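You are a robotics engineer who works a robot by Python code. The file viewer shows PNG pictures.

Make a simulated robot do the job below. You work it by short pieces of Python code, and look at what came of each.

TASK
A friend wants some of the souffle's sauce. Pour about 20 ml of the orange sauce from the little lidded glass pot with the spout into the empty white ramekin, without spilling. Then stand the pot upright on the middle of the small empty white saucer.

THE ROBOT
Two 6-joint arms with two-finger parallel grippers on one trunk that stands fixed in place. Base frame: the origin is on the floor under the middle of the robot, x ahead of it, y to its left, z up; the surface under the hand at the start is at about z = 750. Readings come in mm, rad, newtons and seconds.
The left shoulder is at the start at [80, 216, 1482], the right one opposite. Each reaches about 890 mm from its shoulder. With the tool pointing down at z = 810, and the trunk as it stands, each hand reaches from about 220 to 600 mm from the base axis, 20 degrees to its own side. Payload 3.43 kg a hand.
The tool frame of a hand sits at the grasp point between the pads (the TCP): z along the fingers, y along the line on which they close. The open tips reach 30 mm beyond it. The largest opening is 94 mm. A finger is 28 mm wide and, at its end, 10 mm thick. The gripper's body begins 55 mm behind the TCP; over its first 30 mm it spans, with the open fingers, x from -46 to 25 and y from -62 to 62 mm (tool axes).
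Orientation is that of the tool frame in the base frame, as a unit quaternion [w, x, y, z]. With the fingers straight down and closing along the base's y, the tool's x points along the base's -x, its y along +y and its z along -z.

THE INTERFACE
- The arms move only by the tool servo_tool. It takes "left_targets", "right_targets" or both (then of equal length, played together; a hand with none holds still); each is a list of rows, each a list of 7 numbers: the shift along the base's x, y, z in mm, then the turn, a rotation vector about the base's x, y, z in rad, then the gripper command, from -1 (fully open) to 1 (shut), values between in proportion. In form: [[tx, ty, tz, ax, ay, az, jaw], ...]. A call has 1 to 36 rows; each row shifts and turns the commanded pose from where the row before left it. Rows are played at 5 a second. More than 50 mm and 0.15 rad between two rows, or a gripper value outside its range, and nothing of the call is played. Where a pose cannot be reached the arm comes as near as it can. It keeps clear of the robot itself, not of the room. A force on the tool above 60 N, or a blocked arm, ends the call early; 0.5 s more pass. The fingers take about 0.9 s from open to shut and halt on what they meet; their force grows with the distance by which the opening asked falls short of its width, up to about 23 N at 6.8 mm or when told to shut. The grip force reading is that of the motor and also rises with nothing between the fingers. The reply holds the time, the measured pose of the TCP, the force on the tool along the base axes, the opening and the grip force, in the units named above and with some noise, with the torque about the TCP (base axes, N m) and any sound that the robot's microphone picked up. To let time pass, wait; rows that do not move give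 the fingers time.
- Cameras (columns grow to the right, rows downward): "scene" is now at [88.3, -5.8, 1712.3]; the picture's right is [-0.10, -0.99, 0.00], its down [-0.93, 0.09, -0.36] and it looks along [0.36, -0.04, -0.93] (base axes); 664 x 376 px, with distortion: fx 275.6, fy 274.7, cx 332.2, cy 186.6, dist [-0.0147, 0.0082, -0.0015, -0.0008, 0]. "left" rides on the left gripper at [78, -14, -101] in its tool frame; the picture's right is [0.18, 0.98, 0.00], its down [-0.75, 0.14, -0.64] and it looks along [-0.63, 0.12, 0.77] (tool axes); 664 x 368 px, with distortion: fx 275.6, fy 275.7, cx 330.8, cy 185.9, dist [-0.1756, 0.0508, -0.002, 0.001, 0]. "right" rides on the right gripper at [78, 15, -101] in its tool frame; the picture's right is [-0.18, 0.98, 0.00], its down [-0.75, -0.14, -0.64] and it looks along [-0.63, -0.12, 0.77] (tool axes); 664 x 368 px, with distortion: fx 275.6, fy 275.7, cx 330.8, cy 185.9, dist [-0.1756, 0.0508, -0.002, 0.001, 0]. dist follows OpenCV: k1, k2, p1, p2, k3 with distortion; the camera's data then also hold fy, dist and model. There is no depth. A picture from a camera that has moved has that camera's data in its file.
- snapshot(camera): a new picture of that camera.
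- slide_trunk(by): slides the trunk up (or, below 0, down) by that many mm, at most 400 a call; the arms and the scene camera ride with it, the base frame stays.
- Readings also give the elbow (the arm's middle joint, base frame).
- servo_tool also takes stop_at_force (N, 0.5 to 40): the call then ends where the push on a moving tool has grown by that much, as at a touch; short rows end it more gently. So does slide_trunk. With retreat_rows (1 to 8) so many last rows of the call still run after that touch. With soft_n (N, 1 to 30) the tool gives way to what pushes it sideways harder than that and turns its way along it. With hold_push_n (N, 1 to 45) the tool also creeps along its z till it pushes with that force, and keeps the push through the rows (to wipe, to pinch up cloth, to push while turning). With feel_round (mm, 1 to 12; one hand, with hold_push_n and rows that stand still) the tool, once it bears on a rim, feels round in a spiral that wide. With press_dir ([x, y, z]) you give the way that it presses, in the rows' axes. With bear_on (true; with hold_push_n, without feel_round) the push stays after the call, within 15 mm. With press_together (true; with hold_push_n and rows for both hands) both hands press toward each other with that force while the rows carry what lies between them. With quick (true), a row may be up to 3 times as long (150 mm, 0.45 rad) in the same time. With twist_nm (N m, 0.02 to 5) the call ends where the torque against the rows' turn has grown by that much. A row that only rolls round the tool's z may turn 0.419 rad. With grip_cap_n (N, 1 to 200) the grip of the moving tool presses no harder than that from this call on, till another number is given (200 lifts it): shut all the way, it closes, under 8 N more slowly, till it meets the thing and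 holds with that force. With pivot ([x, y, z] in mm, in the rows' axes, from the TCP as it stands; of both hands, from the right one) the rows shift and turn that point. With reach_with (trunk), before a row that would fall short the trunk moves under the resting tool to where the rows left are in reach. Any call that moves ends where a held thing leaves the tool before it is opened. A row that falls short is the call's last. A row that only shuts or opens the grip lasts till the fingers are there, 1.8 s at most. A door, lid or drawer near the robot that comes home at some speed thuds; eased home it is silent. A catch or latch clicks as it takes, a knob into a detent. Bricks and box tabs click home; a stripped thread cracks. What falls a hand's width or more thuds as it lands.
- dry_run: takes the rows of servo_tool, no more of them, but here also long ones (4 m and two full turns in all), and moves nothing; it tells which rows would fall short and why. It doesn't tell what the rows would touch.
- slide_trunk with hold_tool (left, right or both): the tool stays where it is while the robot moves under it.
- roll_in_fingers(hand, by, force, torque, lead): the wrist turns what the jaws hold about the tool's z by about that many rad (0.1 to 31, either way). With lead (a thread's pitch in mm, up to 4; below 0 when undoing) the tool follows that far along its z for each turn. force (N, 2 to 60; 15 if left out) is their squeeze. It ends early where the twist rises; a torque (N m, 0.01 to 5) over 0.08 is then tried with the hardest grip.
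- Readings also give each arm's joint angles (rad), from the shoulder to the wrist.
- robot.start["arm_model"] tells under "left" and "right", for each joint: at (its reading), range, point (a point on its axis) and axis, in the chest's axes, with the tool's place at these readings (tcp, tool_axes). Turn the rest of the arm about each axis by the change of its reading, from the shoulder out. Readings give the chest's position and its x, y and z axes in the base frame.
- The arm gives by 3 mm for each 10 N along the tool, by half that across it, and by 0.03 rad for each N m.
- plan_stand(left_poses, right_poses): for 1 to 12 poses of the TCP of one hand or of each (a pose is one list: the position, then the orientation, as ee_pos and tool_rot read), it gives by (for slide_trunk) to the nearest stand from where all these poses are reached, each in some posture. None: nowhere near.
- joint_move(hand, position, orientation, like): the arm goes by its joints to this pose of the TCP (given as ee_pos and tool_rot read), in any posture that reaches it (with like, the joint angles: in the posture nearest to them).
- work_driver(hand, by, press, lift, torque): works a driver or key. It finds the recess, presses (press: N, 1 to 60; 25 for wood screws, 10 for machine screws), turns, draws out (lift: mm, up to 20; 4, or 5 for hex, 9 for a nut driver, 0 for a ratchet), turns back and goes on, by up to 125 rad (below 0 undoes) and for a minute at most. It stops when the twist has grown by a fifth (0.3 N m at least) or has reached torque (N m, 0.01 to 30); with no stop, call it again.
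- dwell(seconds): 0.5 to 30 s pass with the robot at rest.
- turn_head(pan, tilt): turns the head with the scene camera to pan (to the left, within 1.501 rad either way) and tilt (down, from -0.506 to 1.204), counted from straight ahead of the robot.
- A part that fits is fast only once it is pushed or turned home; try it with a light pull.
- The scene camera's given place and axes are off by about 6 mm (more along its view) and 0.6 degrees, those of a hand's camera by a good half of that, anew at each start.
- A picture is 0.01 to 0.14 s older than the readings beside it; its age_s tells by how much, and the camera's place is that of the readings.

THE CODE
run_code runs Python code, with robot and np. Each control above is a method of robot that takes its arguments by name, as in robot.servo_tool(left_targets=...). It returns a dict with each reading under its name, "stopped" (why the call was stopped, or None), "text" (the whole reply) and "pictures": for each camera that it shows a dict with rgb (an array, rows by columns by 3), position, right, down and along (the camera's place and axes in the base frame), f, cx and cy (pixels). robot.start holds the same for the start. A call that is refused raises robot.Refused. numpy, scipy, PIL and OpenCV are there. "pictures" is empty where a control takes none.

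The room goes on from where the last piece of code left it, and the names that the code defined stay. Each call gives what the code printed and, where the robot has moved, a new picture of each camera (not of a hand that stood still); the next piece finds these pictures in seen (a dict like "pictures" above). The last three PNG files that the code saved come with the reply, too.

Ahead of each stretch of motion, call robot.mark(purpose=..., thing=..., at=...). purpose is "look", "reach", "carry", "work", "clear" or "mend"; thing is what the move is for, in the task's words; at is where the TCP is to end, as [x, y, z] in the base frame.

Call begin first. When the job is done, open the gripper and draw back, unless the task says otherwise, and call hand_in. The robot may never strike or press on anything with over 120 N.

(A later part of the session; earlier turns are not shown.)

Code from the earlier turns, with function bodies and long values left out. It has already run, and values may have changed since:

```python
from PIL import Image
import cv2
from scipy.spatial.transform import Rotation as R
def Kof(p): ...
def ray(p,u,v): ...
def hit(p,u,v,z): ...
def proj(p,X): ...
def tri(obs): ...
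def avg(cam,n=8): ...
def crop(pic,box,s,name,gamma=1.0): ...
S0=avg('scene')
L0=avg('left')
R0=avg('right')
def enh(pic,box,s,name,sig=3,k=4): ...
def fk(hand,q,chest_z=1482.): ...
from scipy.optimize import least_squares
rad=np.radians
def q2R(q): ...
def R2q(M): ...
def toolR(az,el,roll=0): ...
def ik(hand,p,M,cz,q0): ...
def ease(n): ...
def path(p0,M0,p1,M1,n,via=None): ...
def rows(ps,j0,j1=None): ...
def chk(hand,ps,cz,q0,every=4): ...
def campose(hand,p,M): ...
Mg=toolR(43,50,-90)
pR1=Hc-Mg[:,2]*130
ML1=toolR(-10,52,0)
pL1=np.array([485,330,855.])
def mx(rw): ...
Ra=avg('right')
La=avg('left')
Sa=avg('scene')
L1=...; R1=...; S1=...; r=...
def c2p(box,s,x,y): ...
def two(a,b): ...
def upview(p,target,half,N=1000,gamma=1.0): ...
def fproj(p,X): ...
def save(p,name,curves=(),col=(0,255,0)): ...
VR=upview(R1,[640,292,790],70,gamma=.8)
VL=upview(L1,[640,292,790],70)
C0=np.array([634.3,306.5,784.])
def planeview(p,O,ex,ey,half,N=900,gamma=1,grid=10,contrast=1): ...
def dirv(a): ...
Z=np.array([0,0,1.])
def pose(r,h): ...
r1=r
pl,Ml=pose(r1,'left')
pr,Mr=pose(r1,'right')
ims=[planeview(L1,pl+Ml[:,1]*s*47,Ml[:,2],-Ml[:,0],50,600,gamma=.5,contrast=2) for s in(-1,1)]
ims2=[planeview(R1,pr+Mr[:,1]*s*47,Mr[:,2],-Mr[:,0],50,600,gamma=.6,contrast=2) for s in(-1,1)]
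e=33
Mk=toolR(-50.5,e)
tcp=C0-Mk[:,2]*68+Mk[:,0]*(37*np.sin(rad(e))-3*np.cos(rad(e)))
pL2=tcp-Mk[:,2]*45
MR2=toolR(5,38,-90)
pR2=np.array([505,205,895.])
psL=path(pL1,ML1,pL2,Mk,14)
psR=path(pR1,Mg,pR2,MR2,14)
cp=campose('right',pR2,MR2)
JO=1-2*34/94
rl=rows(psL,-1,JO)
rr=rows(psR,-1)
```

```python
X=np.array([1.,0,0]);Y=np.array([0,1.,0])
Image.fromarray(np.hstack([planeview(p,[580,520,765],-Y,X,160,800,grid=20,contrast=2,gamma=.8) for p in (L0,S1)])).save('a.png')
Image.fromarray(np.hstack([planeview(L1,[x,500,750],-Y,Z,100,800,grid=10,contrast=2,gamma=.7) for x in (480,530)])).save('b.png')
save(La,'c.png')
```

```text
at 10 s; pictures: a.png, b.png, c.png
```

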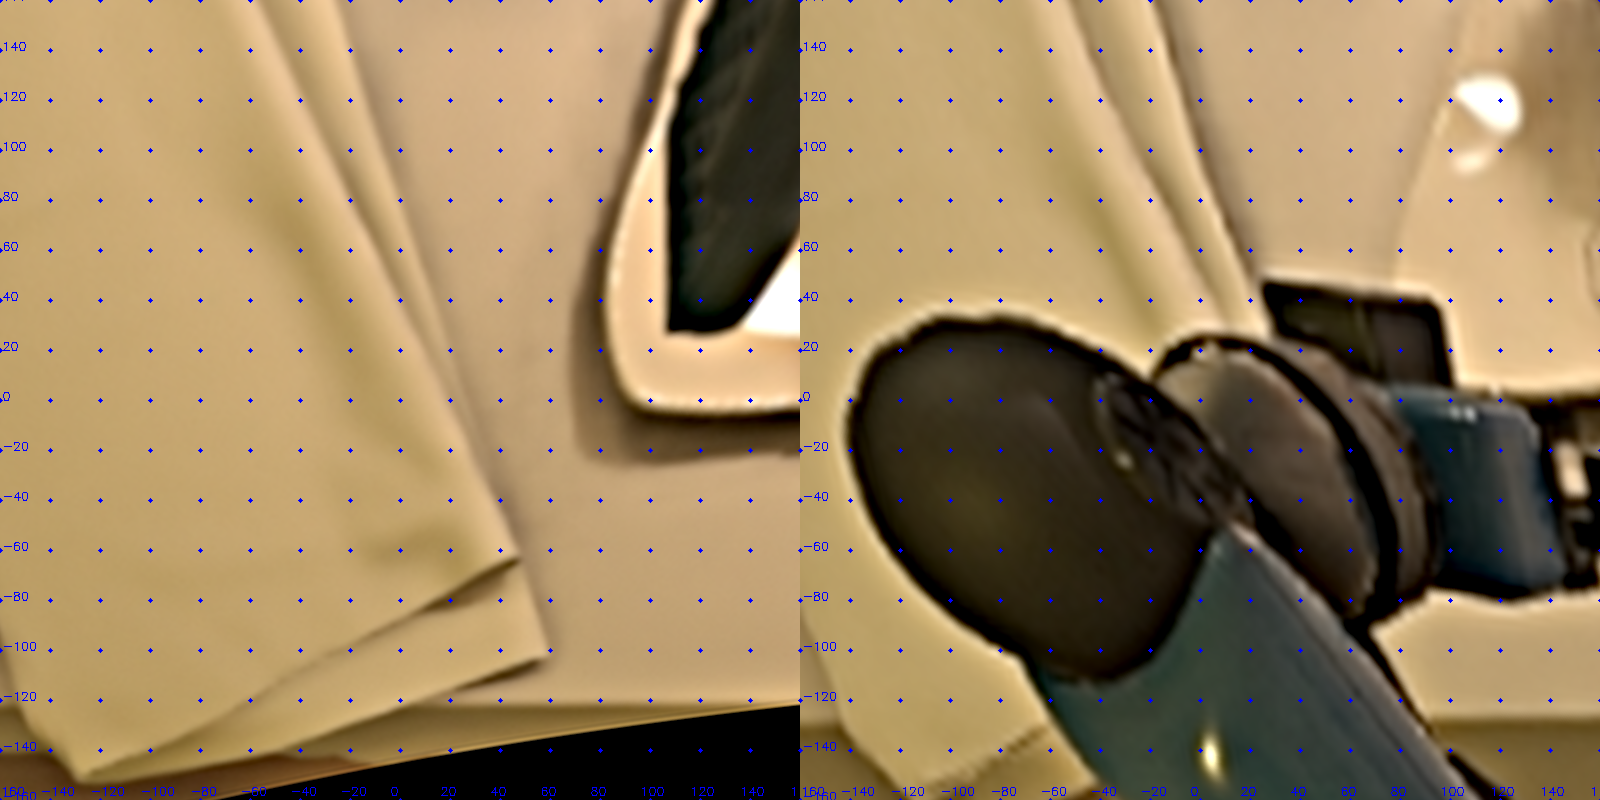

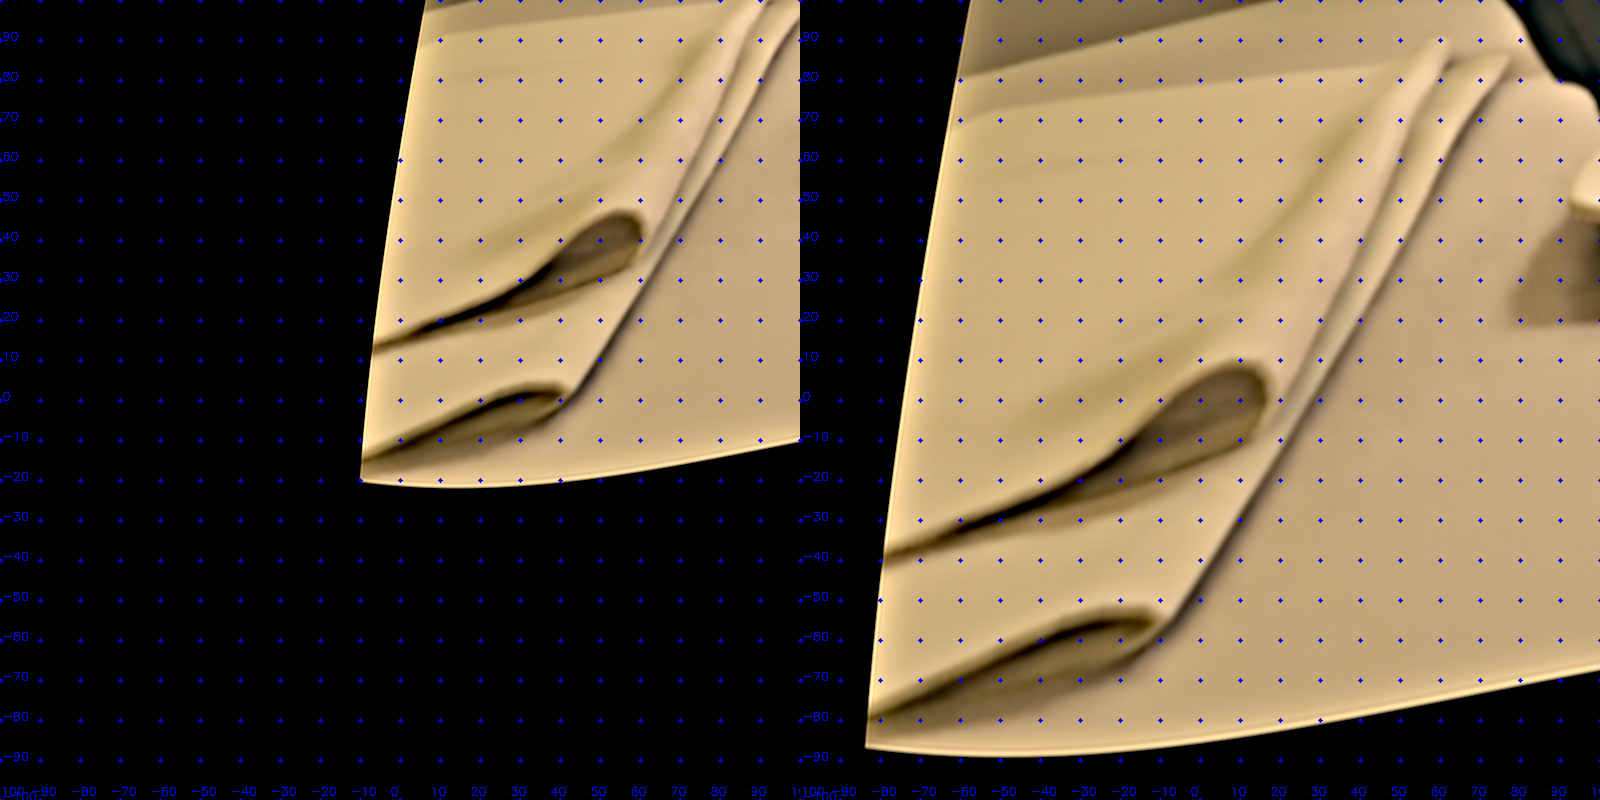

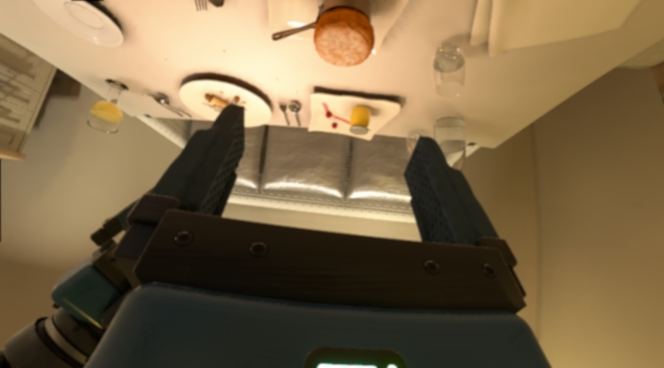

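```python
e=35
Mk=toolR(-50.5,e); tcp=C0-Mk[:,2]*68+Mk[:,0]*(37*np.sin(rad(e))-3*np.cos(rad(e)))
pL2=tcp-Mk[:,2]*40
MR2=toolR(16,35,-90); pR2=np.array([510,195,880.])
psL=path(pL1,ML1,pL2,Mk,14); psR=path(pR1,Mg,pR2,MR2,14)
cp=campose('right',pR2,MR2); print(cp['position'],fproj(cp,[C0,tcp,pL2,C0+dirv(-50.5)*70,C0+Z*50,C0-Z*30]))
rl=rows(psL,-1,JO); rr=rows(psR,-1)
d=robot.dry_run(left_targets=rl,right_targets=rr)['text'];print(d)
if d.startswith('every'):
    robot.mark(purpose='reach',thing='handle of the little lidded glass pot',at=tcp.tolist())
    r2=robot.servo_tool(left_targets=rl,right_targets=rr); print(r2['text'])
    R2=avg('right');L2=avg('left');S2=avg('scene')
    VR2=upview(R2,C0,90,gamma=.8);VL2=upview(L2,C0,70)
    save(VR2,'a.png');save(VL2,'b.png')
```

```text
[443.7    94.845 925.644] [[335.724 131.022]
 [341.588 191.619]
 [336.768 224.88 ]
 [310.688  72.352]
 [298.549 150.269]
 [356.013 120.687]]
every row is in reach
time_s: 13.0
left_ee_pos: [571.9, 382.3, 829.5]
left_tool_rot: [0.419, 0.378, 0.802, -0.198]
left_contact_force: [0.1, -1.5, -0.1]
left_wrist_torque: [0.0, 0.0, -0.01]
left_finger_gap: 34.1
left_finger_force: 0.0
left_joint angles: [0.656, 0.398, 0.0, 1.525, 0.984, -1.742, -1.258]
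left_elbow: [217.7, 321.6, 874.7]
right_ee_pos: [510.2, 195.8, 881.1]
right_tool_rot: [-0.369, 0.709, -0.533, 0.279]
right_contact_force: [-1.0, -0.4, 0.1]
right_wrist_torque: [0.0, 0.0, 0.01]
right_finger_gap: 94.2
right_finger_force: 0.0
right_joint angles: [-0.939, 0.358, 0.0, 1.752, -0.55, -1.306, -0.997]
right_elbow: [175.1, -87.3, 864.0]
left joints allow a turn about the tool's z of: [1.745, -4.189]
right joints allow a turn about the tool's z of: [4.014, -1.92]
trunk travel left (down, up): [-523.0, 317.0]
chest position: [0.2, -0.1, 1191.5]
chest axes: [[1.0, 0.0, -0.0003], [0.0, 1.0, -0.0002], [0.0003, 0.0002, 1.0]]
head pan, tilt: [-0.101, 1.199]
at 13 s; pictures: scene, right, left, a.png, b.png
```

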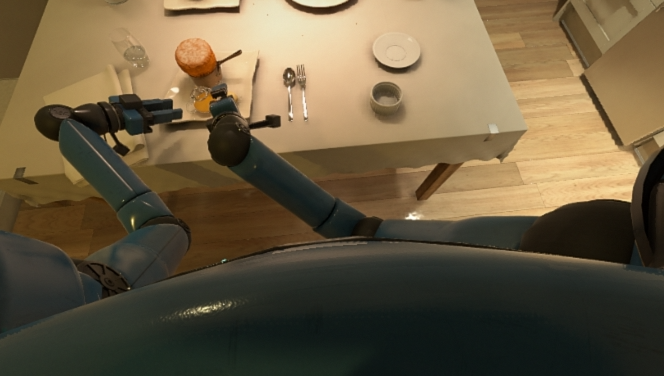

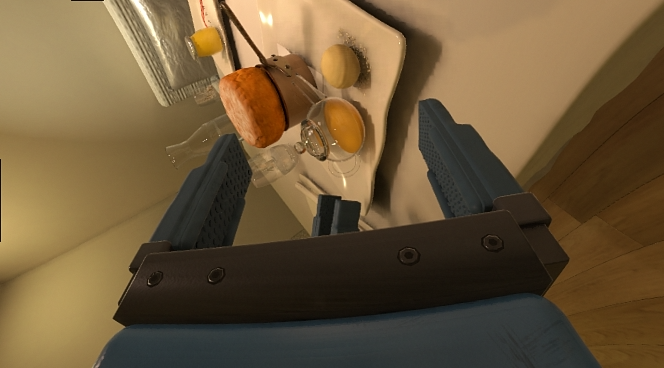

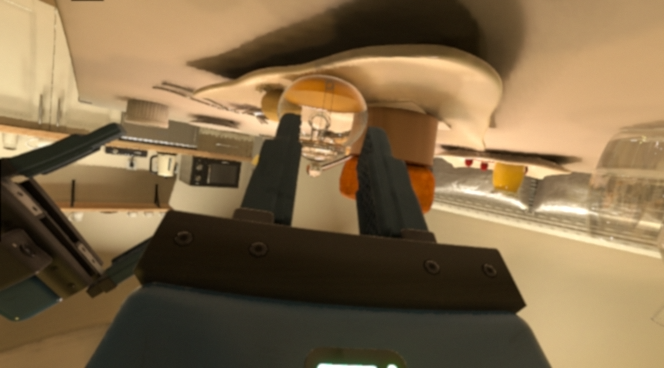

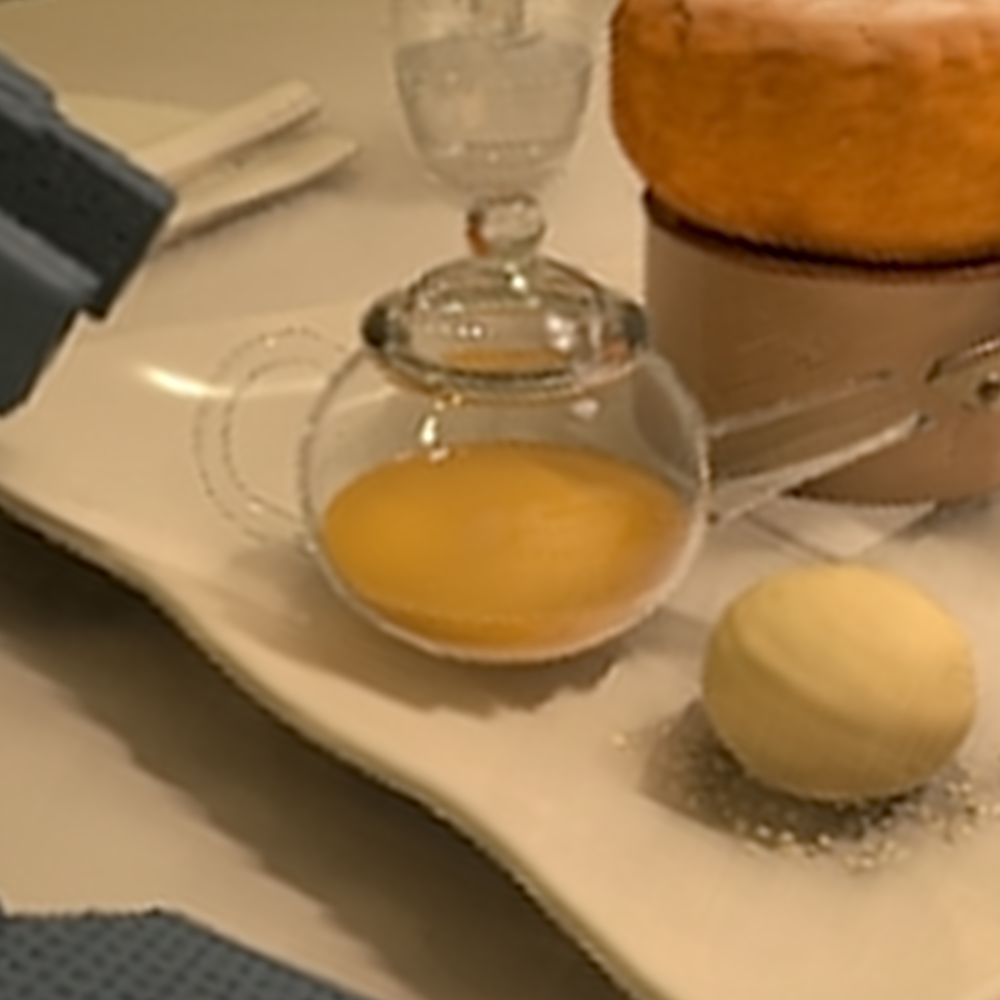

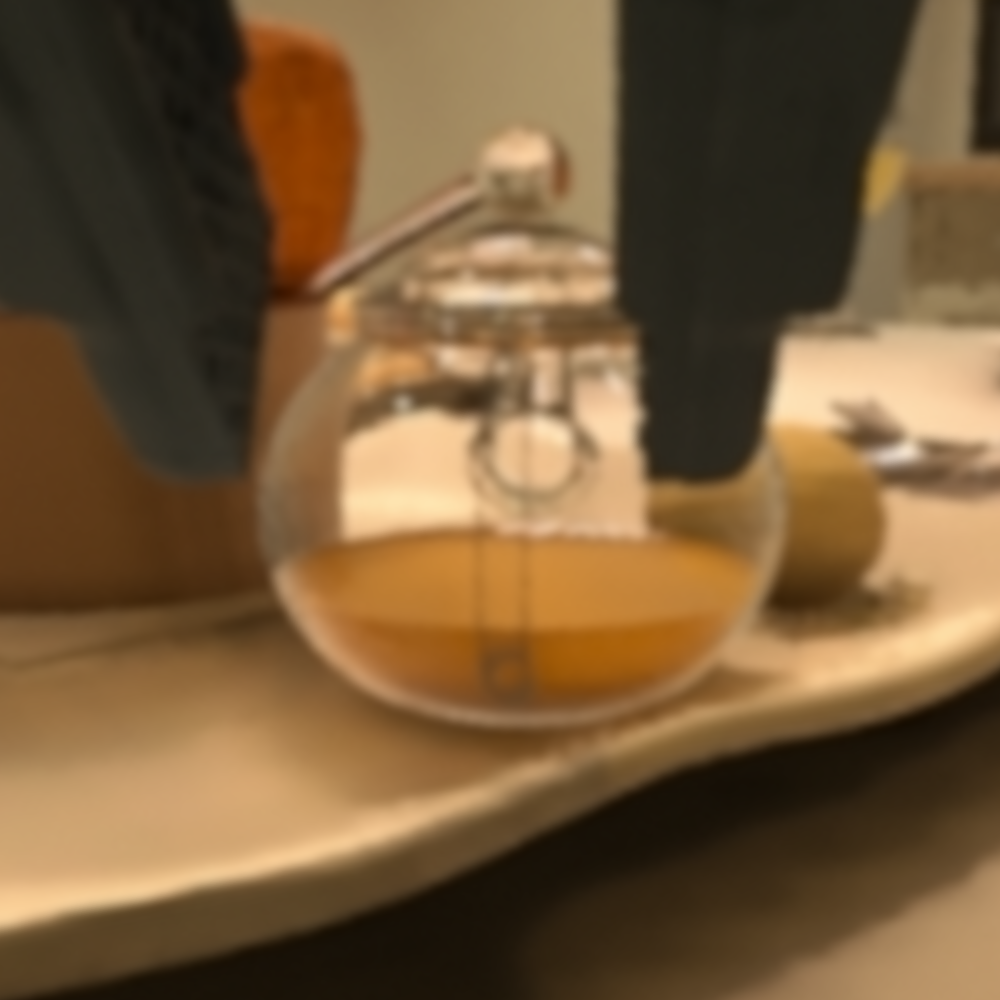

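```python
ra_l=(np.array([486.9,330.0,1145.1]),q2R([0.323,0.08,0.943,-0.029])); ra_r=(np.array([607.0,210.3,1185.4]),q2R([-0.313,0.862,-0.375,0.134]))
PIC=dict(R0=R0,Ra=Ra,R1=R1,R2=R2,L0=L0,La=La,L1=L1,L2=L2,S0=S0,Sa=Sa,S1=S1,S2=S2)
def sheet(items,name,hw=12,s=10,cols=6):
    tiles=[]
    for lab,k,u,v in items:
        u,v=int(round(u)),int(round(v))
        a=np.pad(PIC[k]['rgb'],((40,40),(40,40),(0,0)))[v+40-hw:v+40+hw+1,u+40-hw:u+40+hw+1].astype(np.float32)
        a=(a-a.min())/(a.max()-a.min()+1e-6)
        a=cv2.resize(a,None,fx=s,fy=s,interpolation=cv2.INTER_CUBIC); a=np.ascontiguousarray((255*np.clip(a,0,1)**.8).astype('uint8'))
        for i in range(-10,11,5):
            for j in range(-10,11,5): cv2.circle(a,(int((hw+i+.5)*s),int((hw+j+.5)*s)),3 if i==j==0 else 1,(0,0,255),-1)
        cv2.putText(a,f'{lab} {k} {u},{v}',(3,13),0,.45,(0,255,0),1); tiles.append(a)
    while len(tiles)%cols: tiles.append(np.zeros_like(tiles[0]))
    Image.fromarray(np.vstack([np.hstack(tiles[i:i+cols]) for i in range(0,len(tiles),cols)])).save(name)
F=dict(pan=[747,190,830],pc=[572,181,769],spoon=hit(S2,291,119,752),fork=hit(S2,305.5,119,752),crumb=hit(R0,404,197,750),sauc=[772,-277,755],rasp=hit(S0,249.5,50,760))
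it=[]
for f,ks in dict(pan='L0 La L1 L2 S0 S2',pc='R1 R2 L0 L1 L2 S2',spoon='L0 L1 L2 S0 S2',fork='L1 L2 S0 S2',crumb='R0 S0 S2',sauc='R0 La Sa S2',rasp='R0 La S0 L2').items():
    for k in ks.split():
        u,v=fproj(PIC[k],F[f])[0]
        if 0<u<664 and 0<v<368: it.append((f,k,u,v))
sheet(it,'a.png')
it=[]
for h,k,rr_,g in(('left','L1',r1,47),('left','L2',r2,17),('right','R1',r1,47),('left','R2',r2,17),('right','L2',r2,47)):
    p,M=pose(rr_,h)
    for sy in(-1,1):
        for sx in(1,-1):
            u,v=fproj(PIC[k],p+M@[13*sx,g*sy,30])[0]; it.append((f'{h[0]}x{sx}y{sy}',k,u,v))
sheet(it,'b.png',hw=16,s=10,cols=4)
```

```text
at 13 s; pictures: a.png, b.png
```

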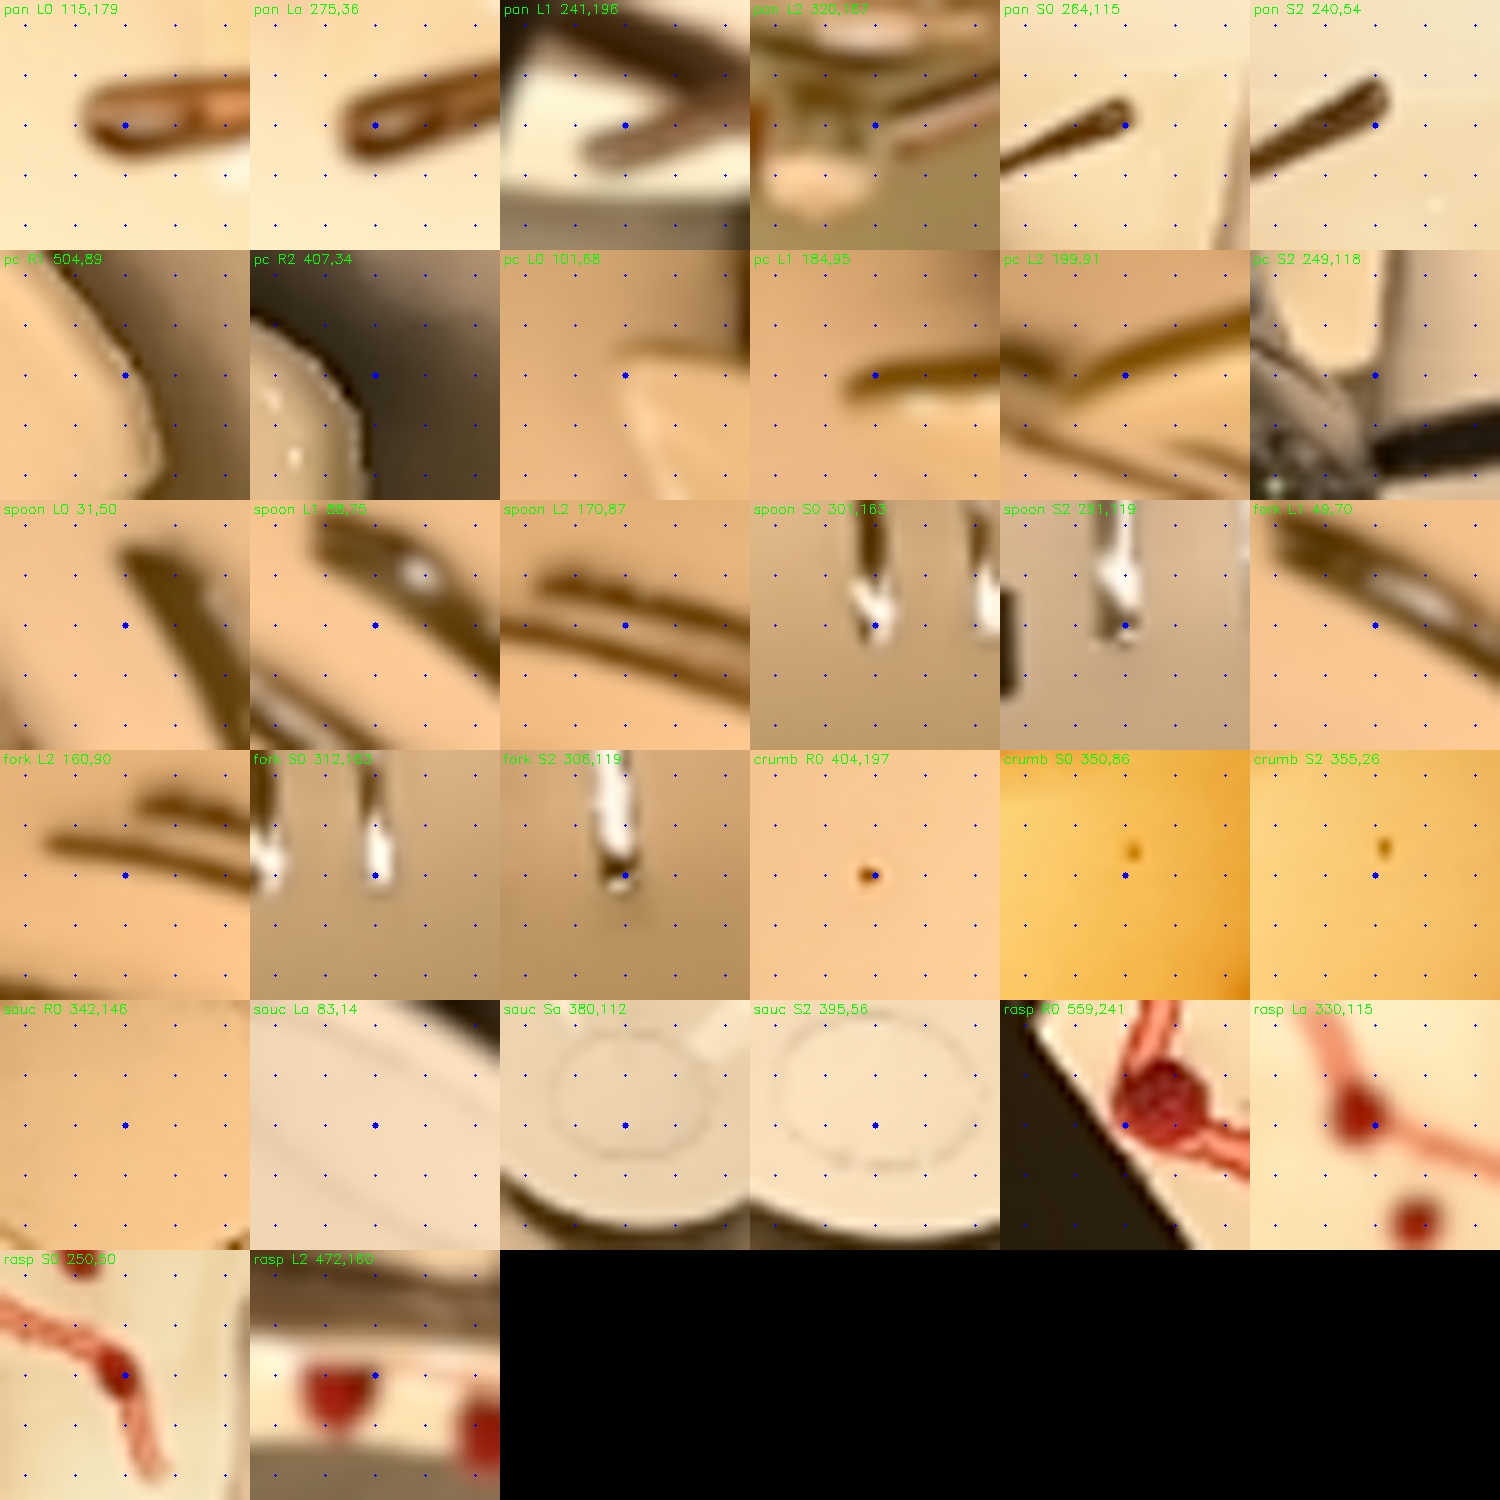

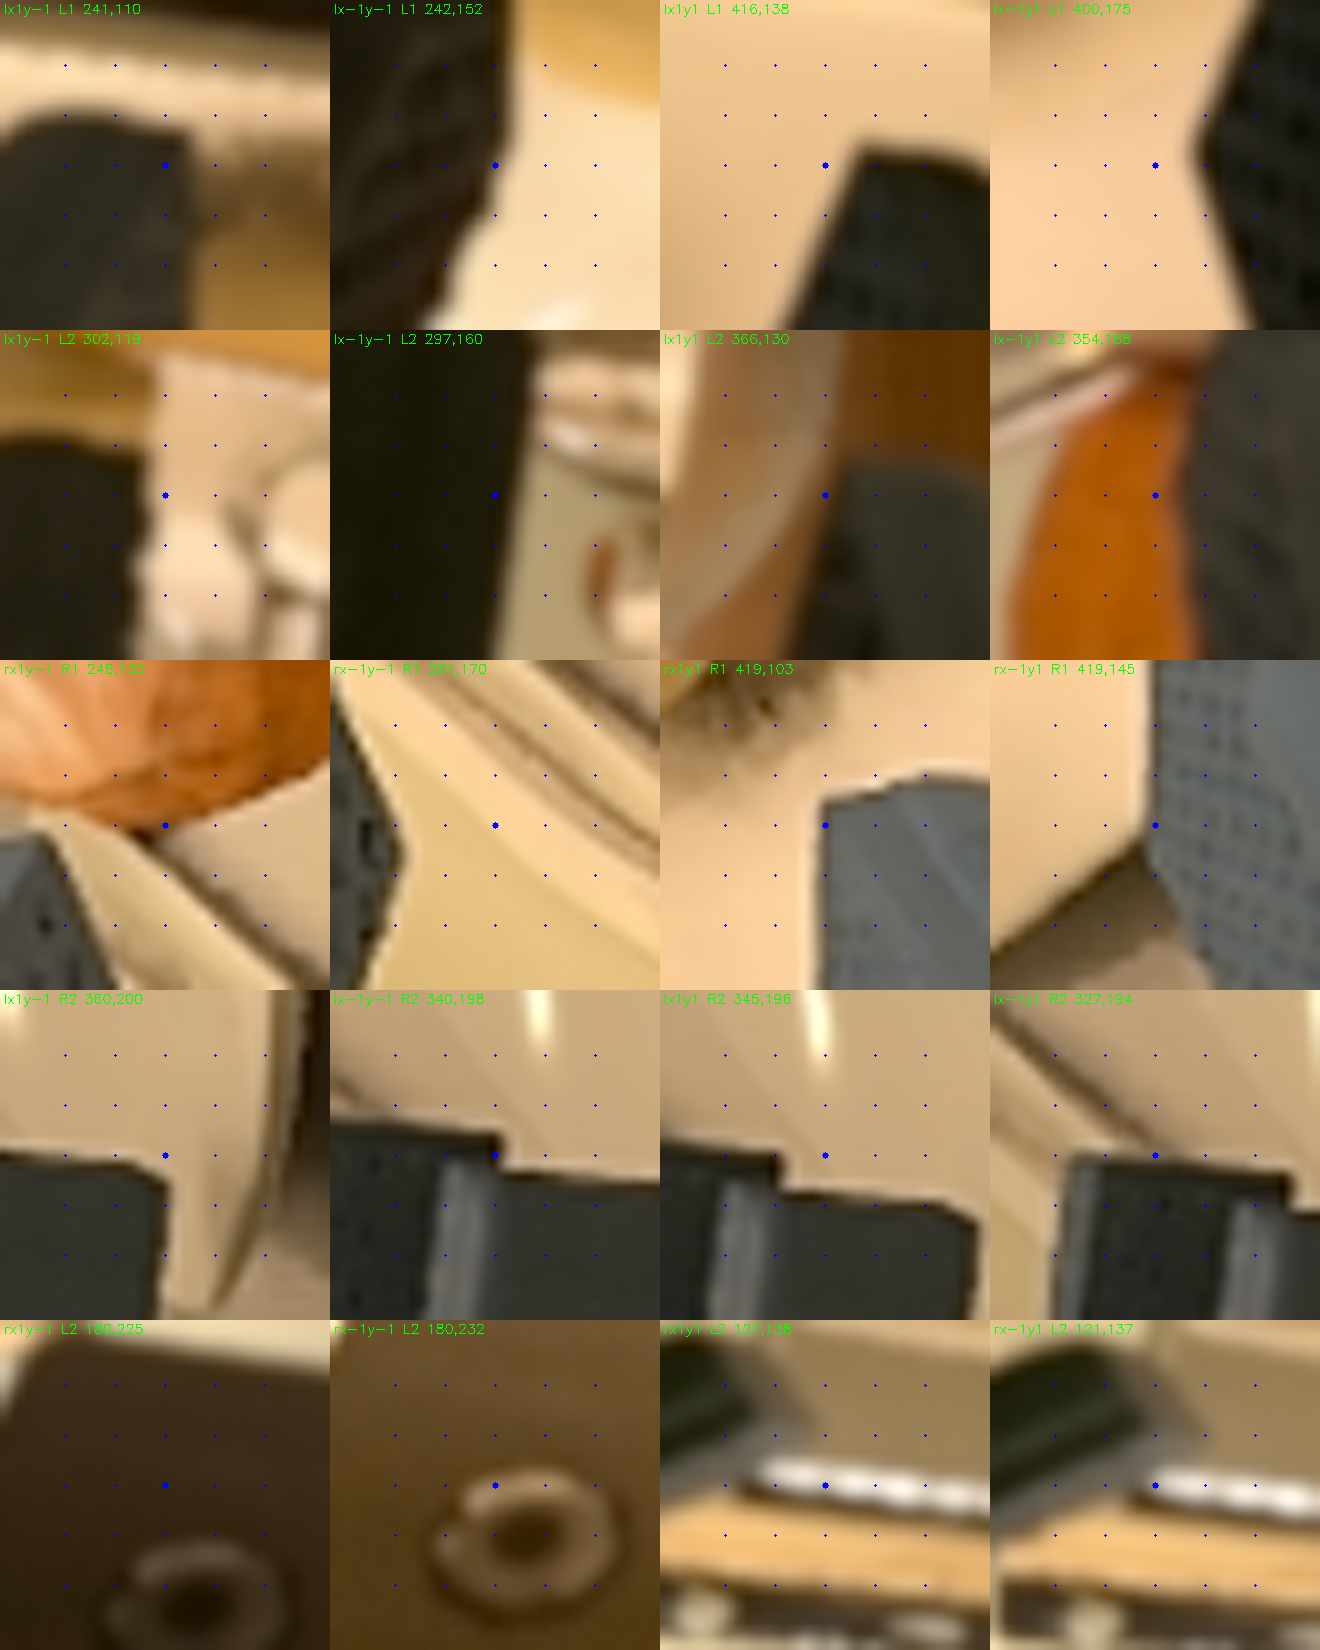

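```python
def v2p(V,p,x,y):
    o,d=ray(V,x,y); return tuple(fproj(p,o+d*200)[0])
OBS=dict(pan=dict(L0=(110.7,178.7),La=(271.7,37),L1=(236.7,198.8),S0=(264.7,113.6),S2=(241.1,50.6)),
 spoon=dict(L0=(32.5,42),L1=(83,64.3),L2=(162.3,82.7),S0=(301,165),S2=(290.2,121.2)),
 fork=dict(L1=(39,60.3),L2=(152.8,86.8),S0=(312.5,164.5),S2=(305.5,121.2)),
 crumb=dict(R0=(403.2,197),S0=(350.8,83.7),S2=(355.9,23.3)),
 sauc=dict(R0=(342.3,145.5),Sa=(380.6,109),S2=(395.5,52.5)),
 rasp=dict(R0=(562.8,238.8),La=(328.3,113.8),S0=(249.1,49.8),L2=(468.3,161.5)),
 knob=dict(R1=v2p(VR,R1,437,178),L1=v2p(VL,L1,408,248),R2=v2p(VR2,R2,506,228),L2=v2p(VL2,L2,526,168)))
SIL=dict(R1=[v2p(VR,R1,*a) for a in [(190,450),(197,400),(222,345),(192,500),(210,560),(245,610),(300,660),(370,687),(440,695),(520,685),(580,655),(700,470),(703,440),(690,385),(660,330)]],
 L1=[v2p(VL,L1,*a) for a in [(146,590),(155,520),(183,460),(222,412),(155,650),(192,723),(252,773),(330,802),(410,809),(490,800),(568,768),(633,708),(665,650),(674,580),(662,510)]],
 R2=[v2p(VR2,R2,*a) for a in [(300,480),(308,425),(335,375),(305,530),(330,585),(375,630),(440,657),(510,665),(580,652),(640,617),(685,565),(708,500),(708,440),(690,390),(660,352)]],
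 L2=[v2p(VL2,L2,*a) for a in [(259,510),(269,440),(300,385),(335,345),(269,570),(301,634),(360,689),(440,720),(520,728),(600,721),(680,689),(744,629),(777,570),(787,510)]])
FING=[('L1','left',r1,47,1,-1,243.7,106.4),('L1','left',r1,47,-1,-1,243.7,150),('L1','left',r1,47,1,1,419.3,135.7),('L1','left',r1,47,-1,1,403.6,173.7),
 ('L2','left',r2,17,1,1,367.7,126),('L2','left',r2,17,-1,1,356.3,167.5),
 ('R1','right',r1,47,1,-1,234.2,133.6),('R1','right',r1,47,-1,-1,252,173),('R1','right',r1,47,1,1,418.3,100.3),('R1','right',r1,47,-1,1,418,146.5),
 ('R2','left',r2,17,1,1,340.8,195.7),('R2','left',r2,17,-1,1,321,194)]
def corr(p,c):
    A=np.stack([p['right'],p['down'],p['along']],1); U,_,Vt=np.linalg.svd(A); A=U@Vt
    q=dict(p); q['position']=np.array(p['position'])+A@c[:3]; B=A@R.from_rotvec(c[3:6]).as_matrix()
    q['right'],q['down'],q['along']=B.T
    if len(c)>6: q['f']=p['f']*(1+c[6]); q['fy']=p['fy']*(1+c[6])
    return q
def ell_res(p,uv,C,a,c,Mo=np.eye(3)):
    out=[]
    for u,v in uv:
        o,d=ray(p,u,v); s=np.array([1,1,a/c]); o=Mo.T@(o-C)*s; d=Mo.T@d*s; d/=np.linalg.norm(d)
        out.append(np.linalg.norm(o-d*(o@d))-a)
    return np.array(out)
names=list(OBS); keys=list(PIC)
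def unpack(x):
    cam={k:x[7*i:7*i+7] for i,k in enumerate('LRS')}; n=21
    pts={k:x[n+3*i:n+3*i+3] for i,k in enumerate(names)}; n+=3*len(names)
    pot=x[n:n+5]; fg=x[n+5:n+8]; n+=8
    per={k:x[n+6*i:n+6*i+6] for i,k in enumerate(keys)}
    return cam,pts,pot,fg,per
def res(x,verbose=False):
    cam,pts,pot,fg,per=unpack(x); PC={k:corr(corr(PIC[k],cam[k[0]]),per[k]) for k in PIC}; o=[]
    for f in names:
        for k,uv in OBS[f].items():
            d=fproj(PC[k],pts[f])[0]-uv; o+=list(d/.5)
            if verbose: print(f,k,d.round(1),end='; ')
    for k,uv in SIL.items():
        d=ell_res(PC[k],uv,pot[:3],pot[3],pot[4]); o+=list(d/.6)
        if verbose: print('\n',k,d.round(1))
    for k,h,rr_,g,sx,sy,u,v in FING:
        p,M=pose(rr_,h); d=fproj(PC[k],p+M@[(13.5+fg[0])*sx,(g+fg[1])*sy,30+fg[2]])[0]-(u,v); o+=list(d/.8)
        if verbose: print(k,h,d.round(1),end='; ')
    o+=list((pts['knob'][:2]-pot[:2])/.7)+list(fg/[1,1,1])
    for k in 'LR': o+=list(cam[k]/[2.5,2.5,5,.005,.005,.005,.004])
    o+=list(cam['S']/[4,4,9,.009,.009,.009,.004])
    for k in keys: o+=list(per[k]/[.5,.5,.5,.0015,.0015,.0015])
    return np.array(o)
x0=np.r_[np.zeros(21),np.concatenate([tri([(PIC[k],*uv) for k,uv in OBS[f].items()])[0] for f in names]),C0,37,31,0,0,0,np.zeros(6*len(keys))]
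s=least_squares(res,x0,x_scale='jac'); res(s.x,True)
CAM,PTS,POT,FG,PER=unpack(s.x); print('\n',s.cost,CAM,PTS,POT,FG)
PC={k:corr(corr(PIC[k],CAM[k[0]]),PER[k]) for k in PIC}
print([robot.snapshot(camera='left')['pictures']['left']['position'] for i in range(4)])
```

```text
pan L0 [-0.   0.2]; pan La [-0.4 -0.2]; pan L1 [0.2 0.1]; pan S0 [ 0.1 -0.1]; pan S2 [-0.1  0.3]; spoon L0 [-0.1 -0.2]; spoon L1 [0.2 0.3]; spoon L2 [-0.1 -0.4]; spoon S0 [ 0.1 -0.1]; spoon S2 [0.1 0.1]; fork L1 [ 0.  -0.1]; fork L2 [-0.2 -0. ]; fork S0 [-0.  0.]; fork S2 [ 0.  -0.4]; crumb R0 [-0.   0.1]; crumb S0 [-0.1  0.4]; crumb S2 [ 0.  -0.1]; sauc R0 [-0.   0.1]; sauc Sa [-0.   0.3]; sauc S2 [-0.  -0.1]; rasp R0 [-0.2 -0.2]; rasp La [0.4 0. ]; rasp S0 [-0.  -0.2]; rasp L2 [-0.2  0.1]; knob R1 [ 0.7 -0.1]; knob L1 [-0.   0.6]; knob R2 [-0.2  0.2]; knob L2 [ 0.5 -0.2]; 
 R1 [-0.3 -0.1 -0.2 -0.1  0.2  0.1  0.6  0.2 -0.   0.1 -0.4  0.1  0.5  0.4  0.2]

 L1 [-0.6 -0.6 -0.4  0.1 -0.2  0.4  0.3 -0.2 -0.7 -0.3  0.2  0.2  0.2 -0.3 -0.3]

 R2 [-0.6 -0.3 -0.2 -0.1  0.4  0.7  0.1 -0.1 -0.2 -0.7 -0.9 -0.8 -0.2  0.4  0.5]

 L2 [ 0.1  0.3  0.1  0.3  0.2  0.5  0.6 -0.1 -0.6 -0.1  0.4  0.3  0.5  0.5]
L1 left [-0.7 -0.5]; L1 left [-0.5 -0.3]; L1 left [-0.2 -0.4]; L1 left [-0.9 -0.2]; L2 left [0.6 0.8]; L2 left [-0.  -0.4]; R1 right [-0.2 -0.8]; R1 right [-0.3 -0.3]; R1 right [-0.5  0.3]; R1 right [-0.4  0.1]; R2 left [0.7 1.1]; R2 left [0.7 1. ]; 
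 32.86788973294081 {'L': array([-1.203,  1.015, -0.707, -0.002,  0.   ,  0.001, -0.002]), 'R': array([ 2.489, -2.191,  5.325, -0.004,  0.006,  0.003,  0.001]), 'S': array([ 0.172, -0.421,  5.491, -0.005, -0.002,  0.001,  0.001])} {'pan': array([742.297, 184.778, 837.797]), 'spoon': array([557.146,  68.499, 749.965]), 'fork': array([553.576,  25.01 , 751.437]), 'crumb': array([ 917.226, -167.733,  756.884]), 'sauc': array([ 766.305, -271.133,  767.103]), 'rasp': array([1146.217,  265.629,  770.439]), 'knob': array([631.323, 304.49 , 830.861])} [631.411 304.874 784.829  36.255  31.066] [ 0.055  0.774 -0.035]
[array([479.8, 471.2, 822.2]), array([479.8, 471.2, 822.2]), array([479.8, 471.2, 822.2]), array([479.8, 471.2, 822.2])]
at 13 s; pictures: none, as the robot has not moved
```

```python
C0=POT[:3].copy()
tipc=tri([(PC['R1'],*v2p(VR,R1,872,573)),(PC['R2'],*v2p(VR2,R2,907,396)),(PC['L1'],*v2p(VL,L1,708,338))]); print(tipc, tipc[0]-C0)
print('az',np.degrees(np.arctan2(*(tipc[0]-C0)[1::-1])))
def onplane(p,uv,O,n):
    o,d=ray(p,*uv); return o+d*((O-o)@n)/(d@n)
f0=dirv(-50.5); l0=dirv(39.5)
for nm,xy,sx in(('handle',(501,580),-52),('handle low',(507,672),-40),('spoutbase',(531,460),35),('spouttip',(539,365),68)):
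    w=onplane(PC['L2'],v2p(VL2,L2,*xy),C0+f0*sx,f0)-C0; print(nm,w@l0,w[2],np.degrees(np.arctan(w@l0/sx)))
print('tcp lateral',(pose(r2,'left')[0]-C0)@l0)
im=planeview(PC['R2'],C0,f0,Z,80,1200,contrast=2.5,gamma=.8)
def px(a,b): return (int(600+a*7.5),int(600-b*7.5))
zz=np.array([np.cos(rad(35)),-np.sin(rad(35))]); up=np.array([np.sin(rad(35)),np.cos(rad(35))])
t=-zz*36.5-up*17
cv2.polylines(im,[np.array([px(*(t+up*14)),px(*(t-up*14)),px(*(t-up*14-zz*40)),px(*(t+up*14-zz*40))])],True,(0,255,0),1)
cv2.ellipse(im,(600,600),(int(36.3*7.5),int(31.1*7.5)),0,0,360,(0,255,255),1)
Image.fromarray(im).save('a.png')
Image.fromarray(np.hstack([planeview(PC[k],C0,f0,Z,80,800,contrast=2.5,gamma=.8) for k in('R1','L1')])).save('b.png')
```

```text
(array([674.409, 252.713, 804.688]), [0.6, 0.7, 0.4]) [ 42.998 -52.161  19.858]
az -50.499969014149876
handle -0.5170830794297584 0.5167579336442714 0.5697250319074759
handle low -0.42592243372231187 -13.145712292119583 0.6100658903352839
spoutbase 0.21252773813537326 1.2597422128591234 0.34790836473488224
spouttip 0.3004224562512507 13.790507616380069 0.2531298062511583
tcp lateral 3.328729694163784
at 13 s; pictures: a.png, b.png
```

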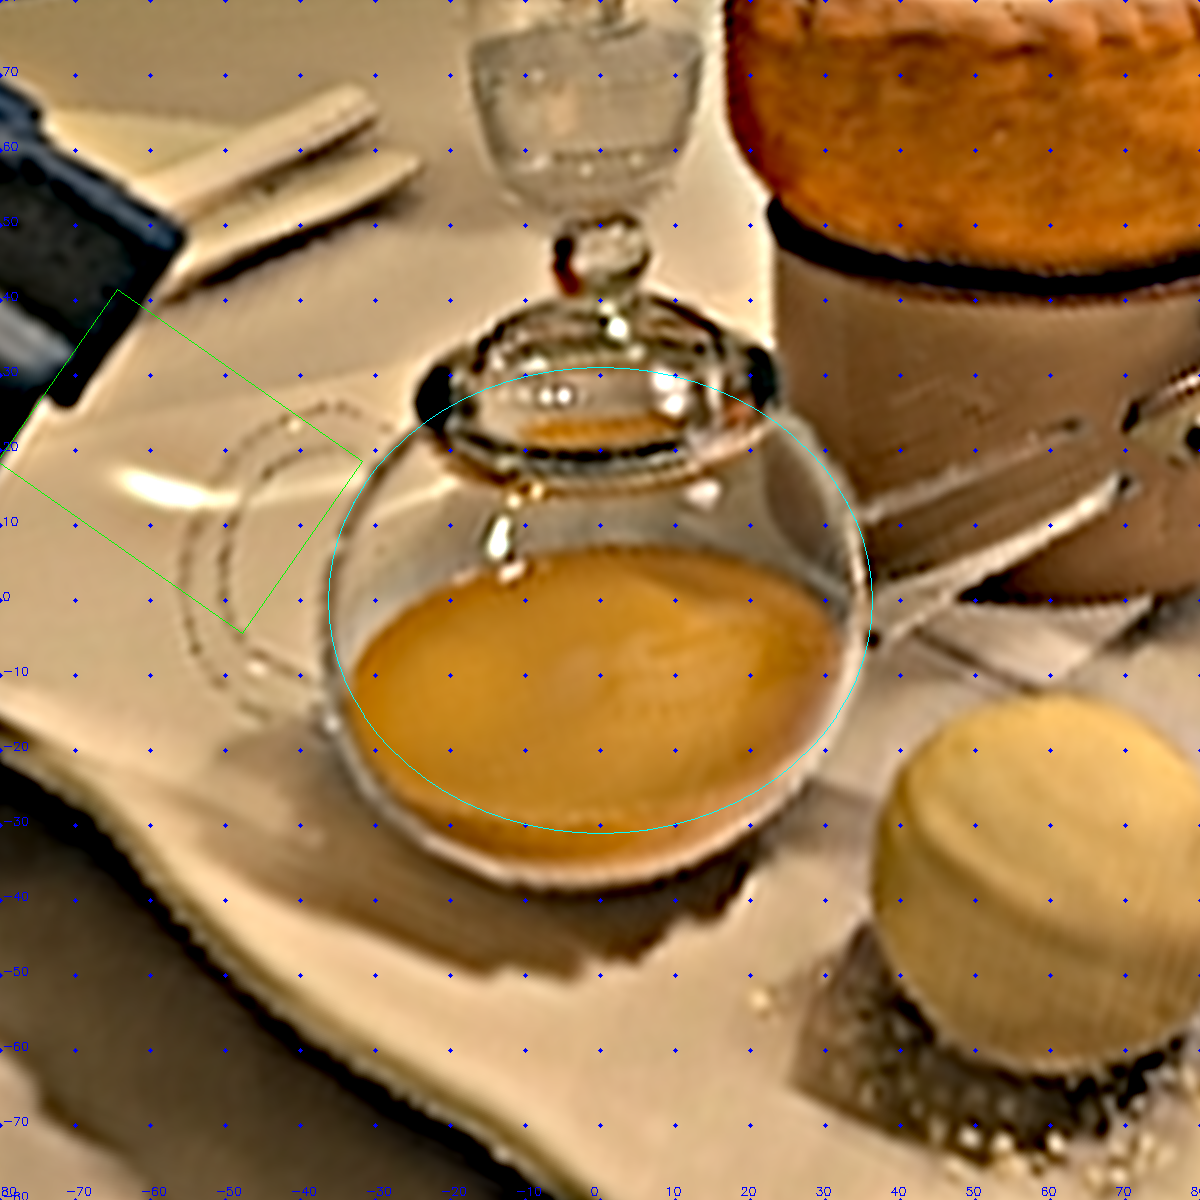

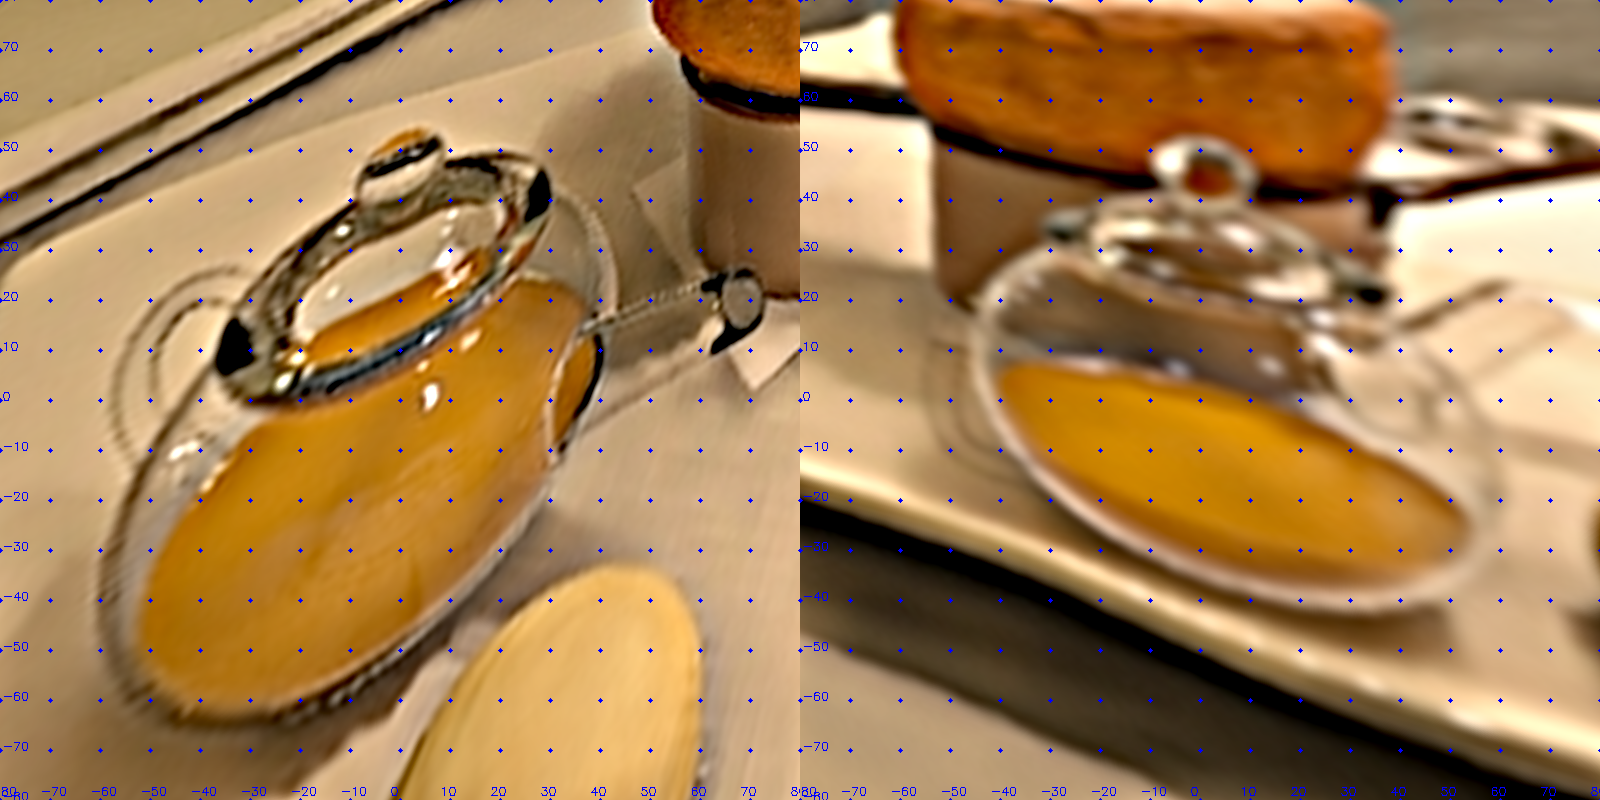

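```python
AZ0=-50.0; f0=dirv(AZ0); l0=dirv(AZ0+90)
Mk2=toolR(AZ0,35); pG=C0-Mk2[:,2]*67+Mk2[:,0]*17.0
print(pG)
robot.mark(purpose='reach',thing='handle of the little lidded glass pot',at=pG.tolist())
JO2=1-2*22/94
r3=robot.servo_tool(left_targets=rows(path(pL2,Mk,pG,Mk2,9),JO,JO2)); print(r3['text'])
def cav(c,n=8): return corr(avg(c,n),CAM[c[0].upper()])
R3=cav('right');L3=cav('left')
Image.fromarray(planeview(R3,C0,f0,Z,80,1000,contrast=2,gamma=.8)).save('a.png')
p,M=pose(r3,'left'); print(M.T@(C0-p))
save(upview(L3,C0,70),'b.png')
```

```text
[589.865 354.387 809.333]
time_s: 15.1
left_ee_pos: [591.3, 353.8, 809.0]
left_tool_rot: [0.42, 0.375, 0.803, -0.196]
left_contact_force: [0.0, -0.6, -0.8]
left_wrist_torque: [-0.01, 0.01, 0.0]
left_finger_gap: 23.2
left_finger_force: 0.1
left_joint angles: [0.588, 0.382, 0.0, 1.485, 0.96, -1.653, -1.265]
left_elbow: [221.7, 308.0, 870.6]
right_ee_pos: [510.3, 195.8, 881.3]
right_tool_rot: [-0.369, 0.709, -0.532, 0.28]
right_contact_force: [0.0, 0.1, 0.3]
right_wrist_torque: [0.0, 0.02, -0.03]
right_finger_gap: 94.2
right_finger_force: 0.0
right_joint angles: [-0.939, 0.36, 0.0, 1.752, -0.55, -1.306, -0.997]
right_elbow: [175.1, -87.3, 864.0]
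left joints allow a turn about the tool's z of: [1.745, -4.189]
trunk travel left (down, up): [-523.0, 317.0]
chest position: [-0.0, -0.1, 1191.5]
chest axes: [[1.0, 0.0, -0.0002], [0.0, 1.0, -0.0001], [0.0002, 0.0001, 1.0]]
head pan, tilt: [-0.101, 1.199]
[-16.238  -0.663  65.748]
at 15 s; pictures: scene, left, a.png, b.png
```

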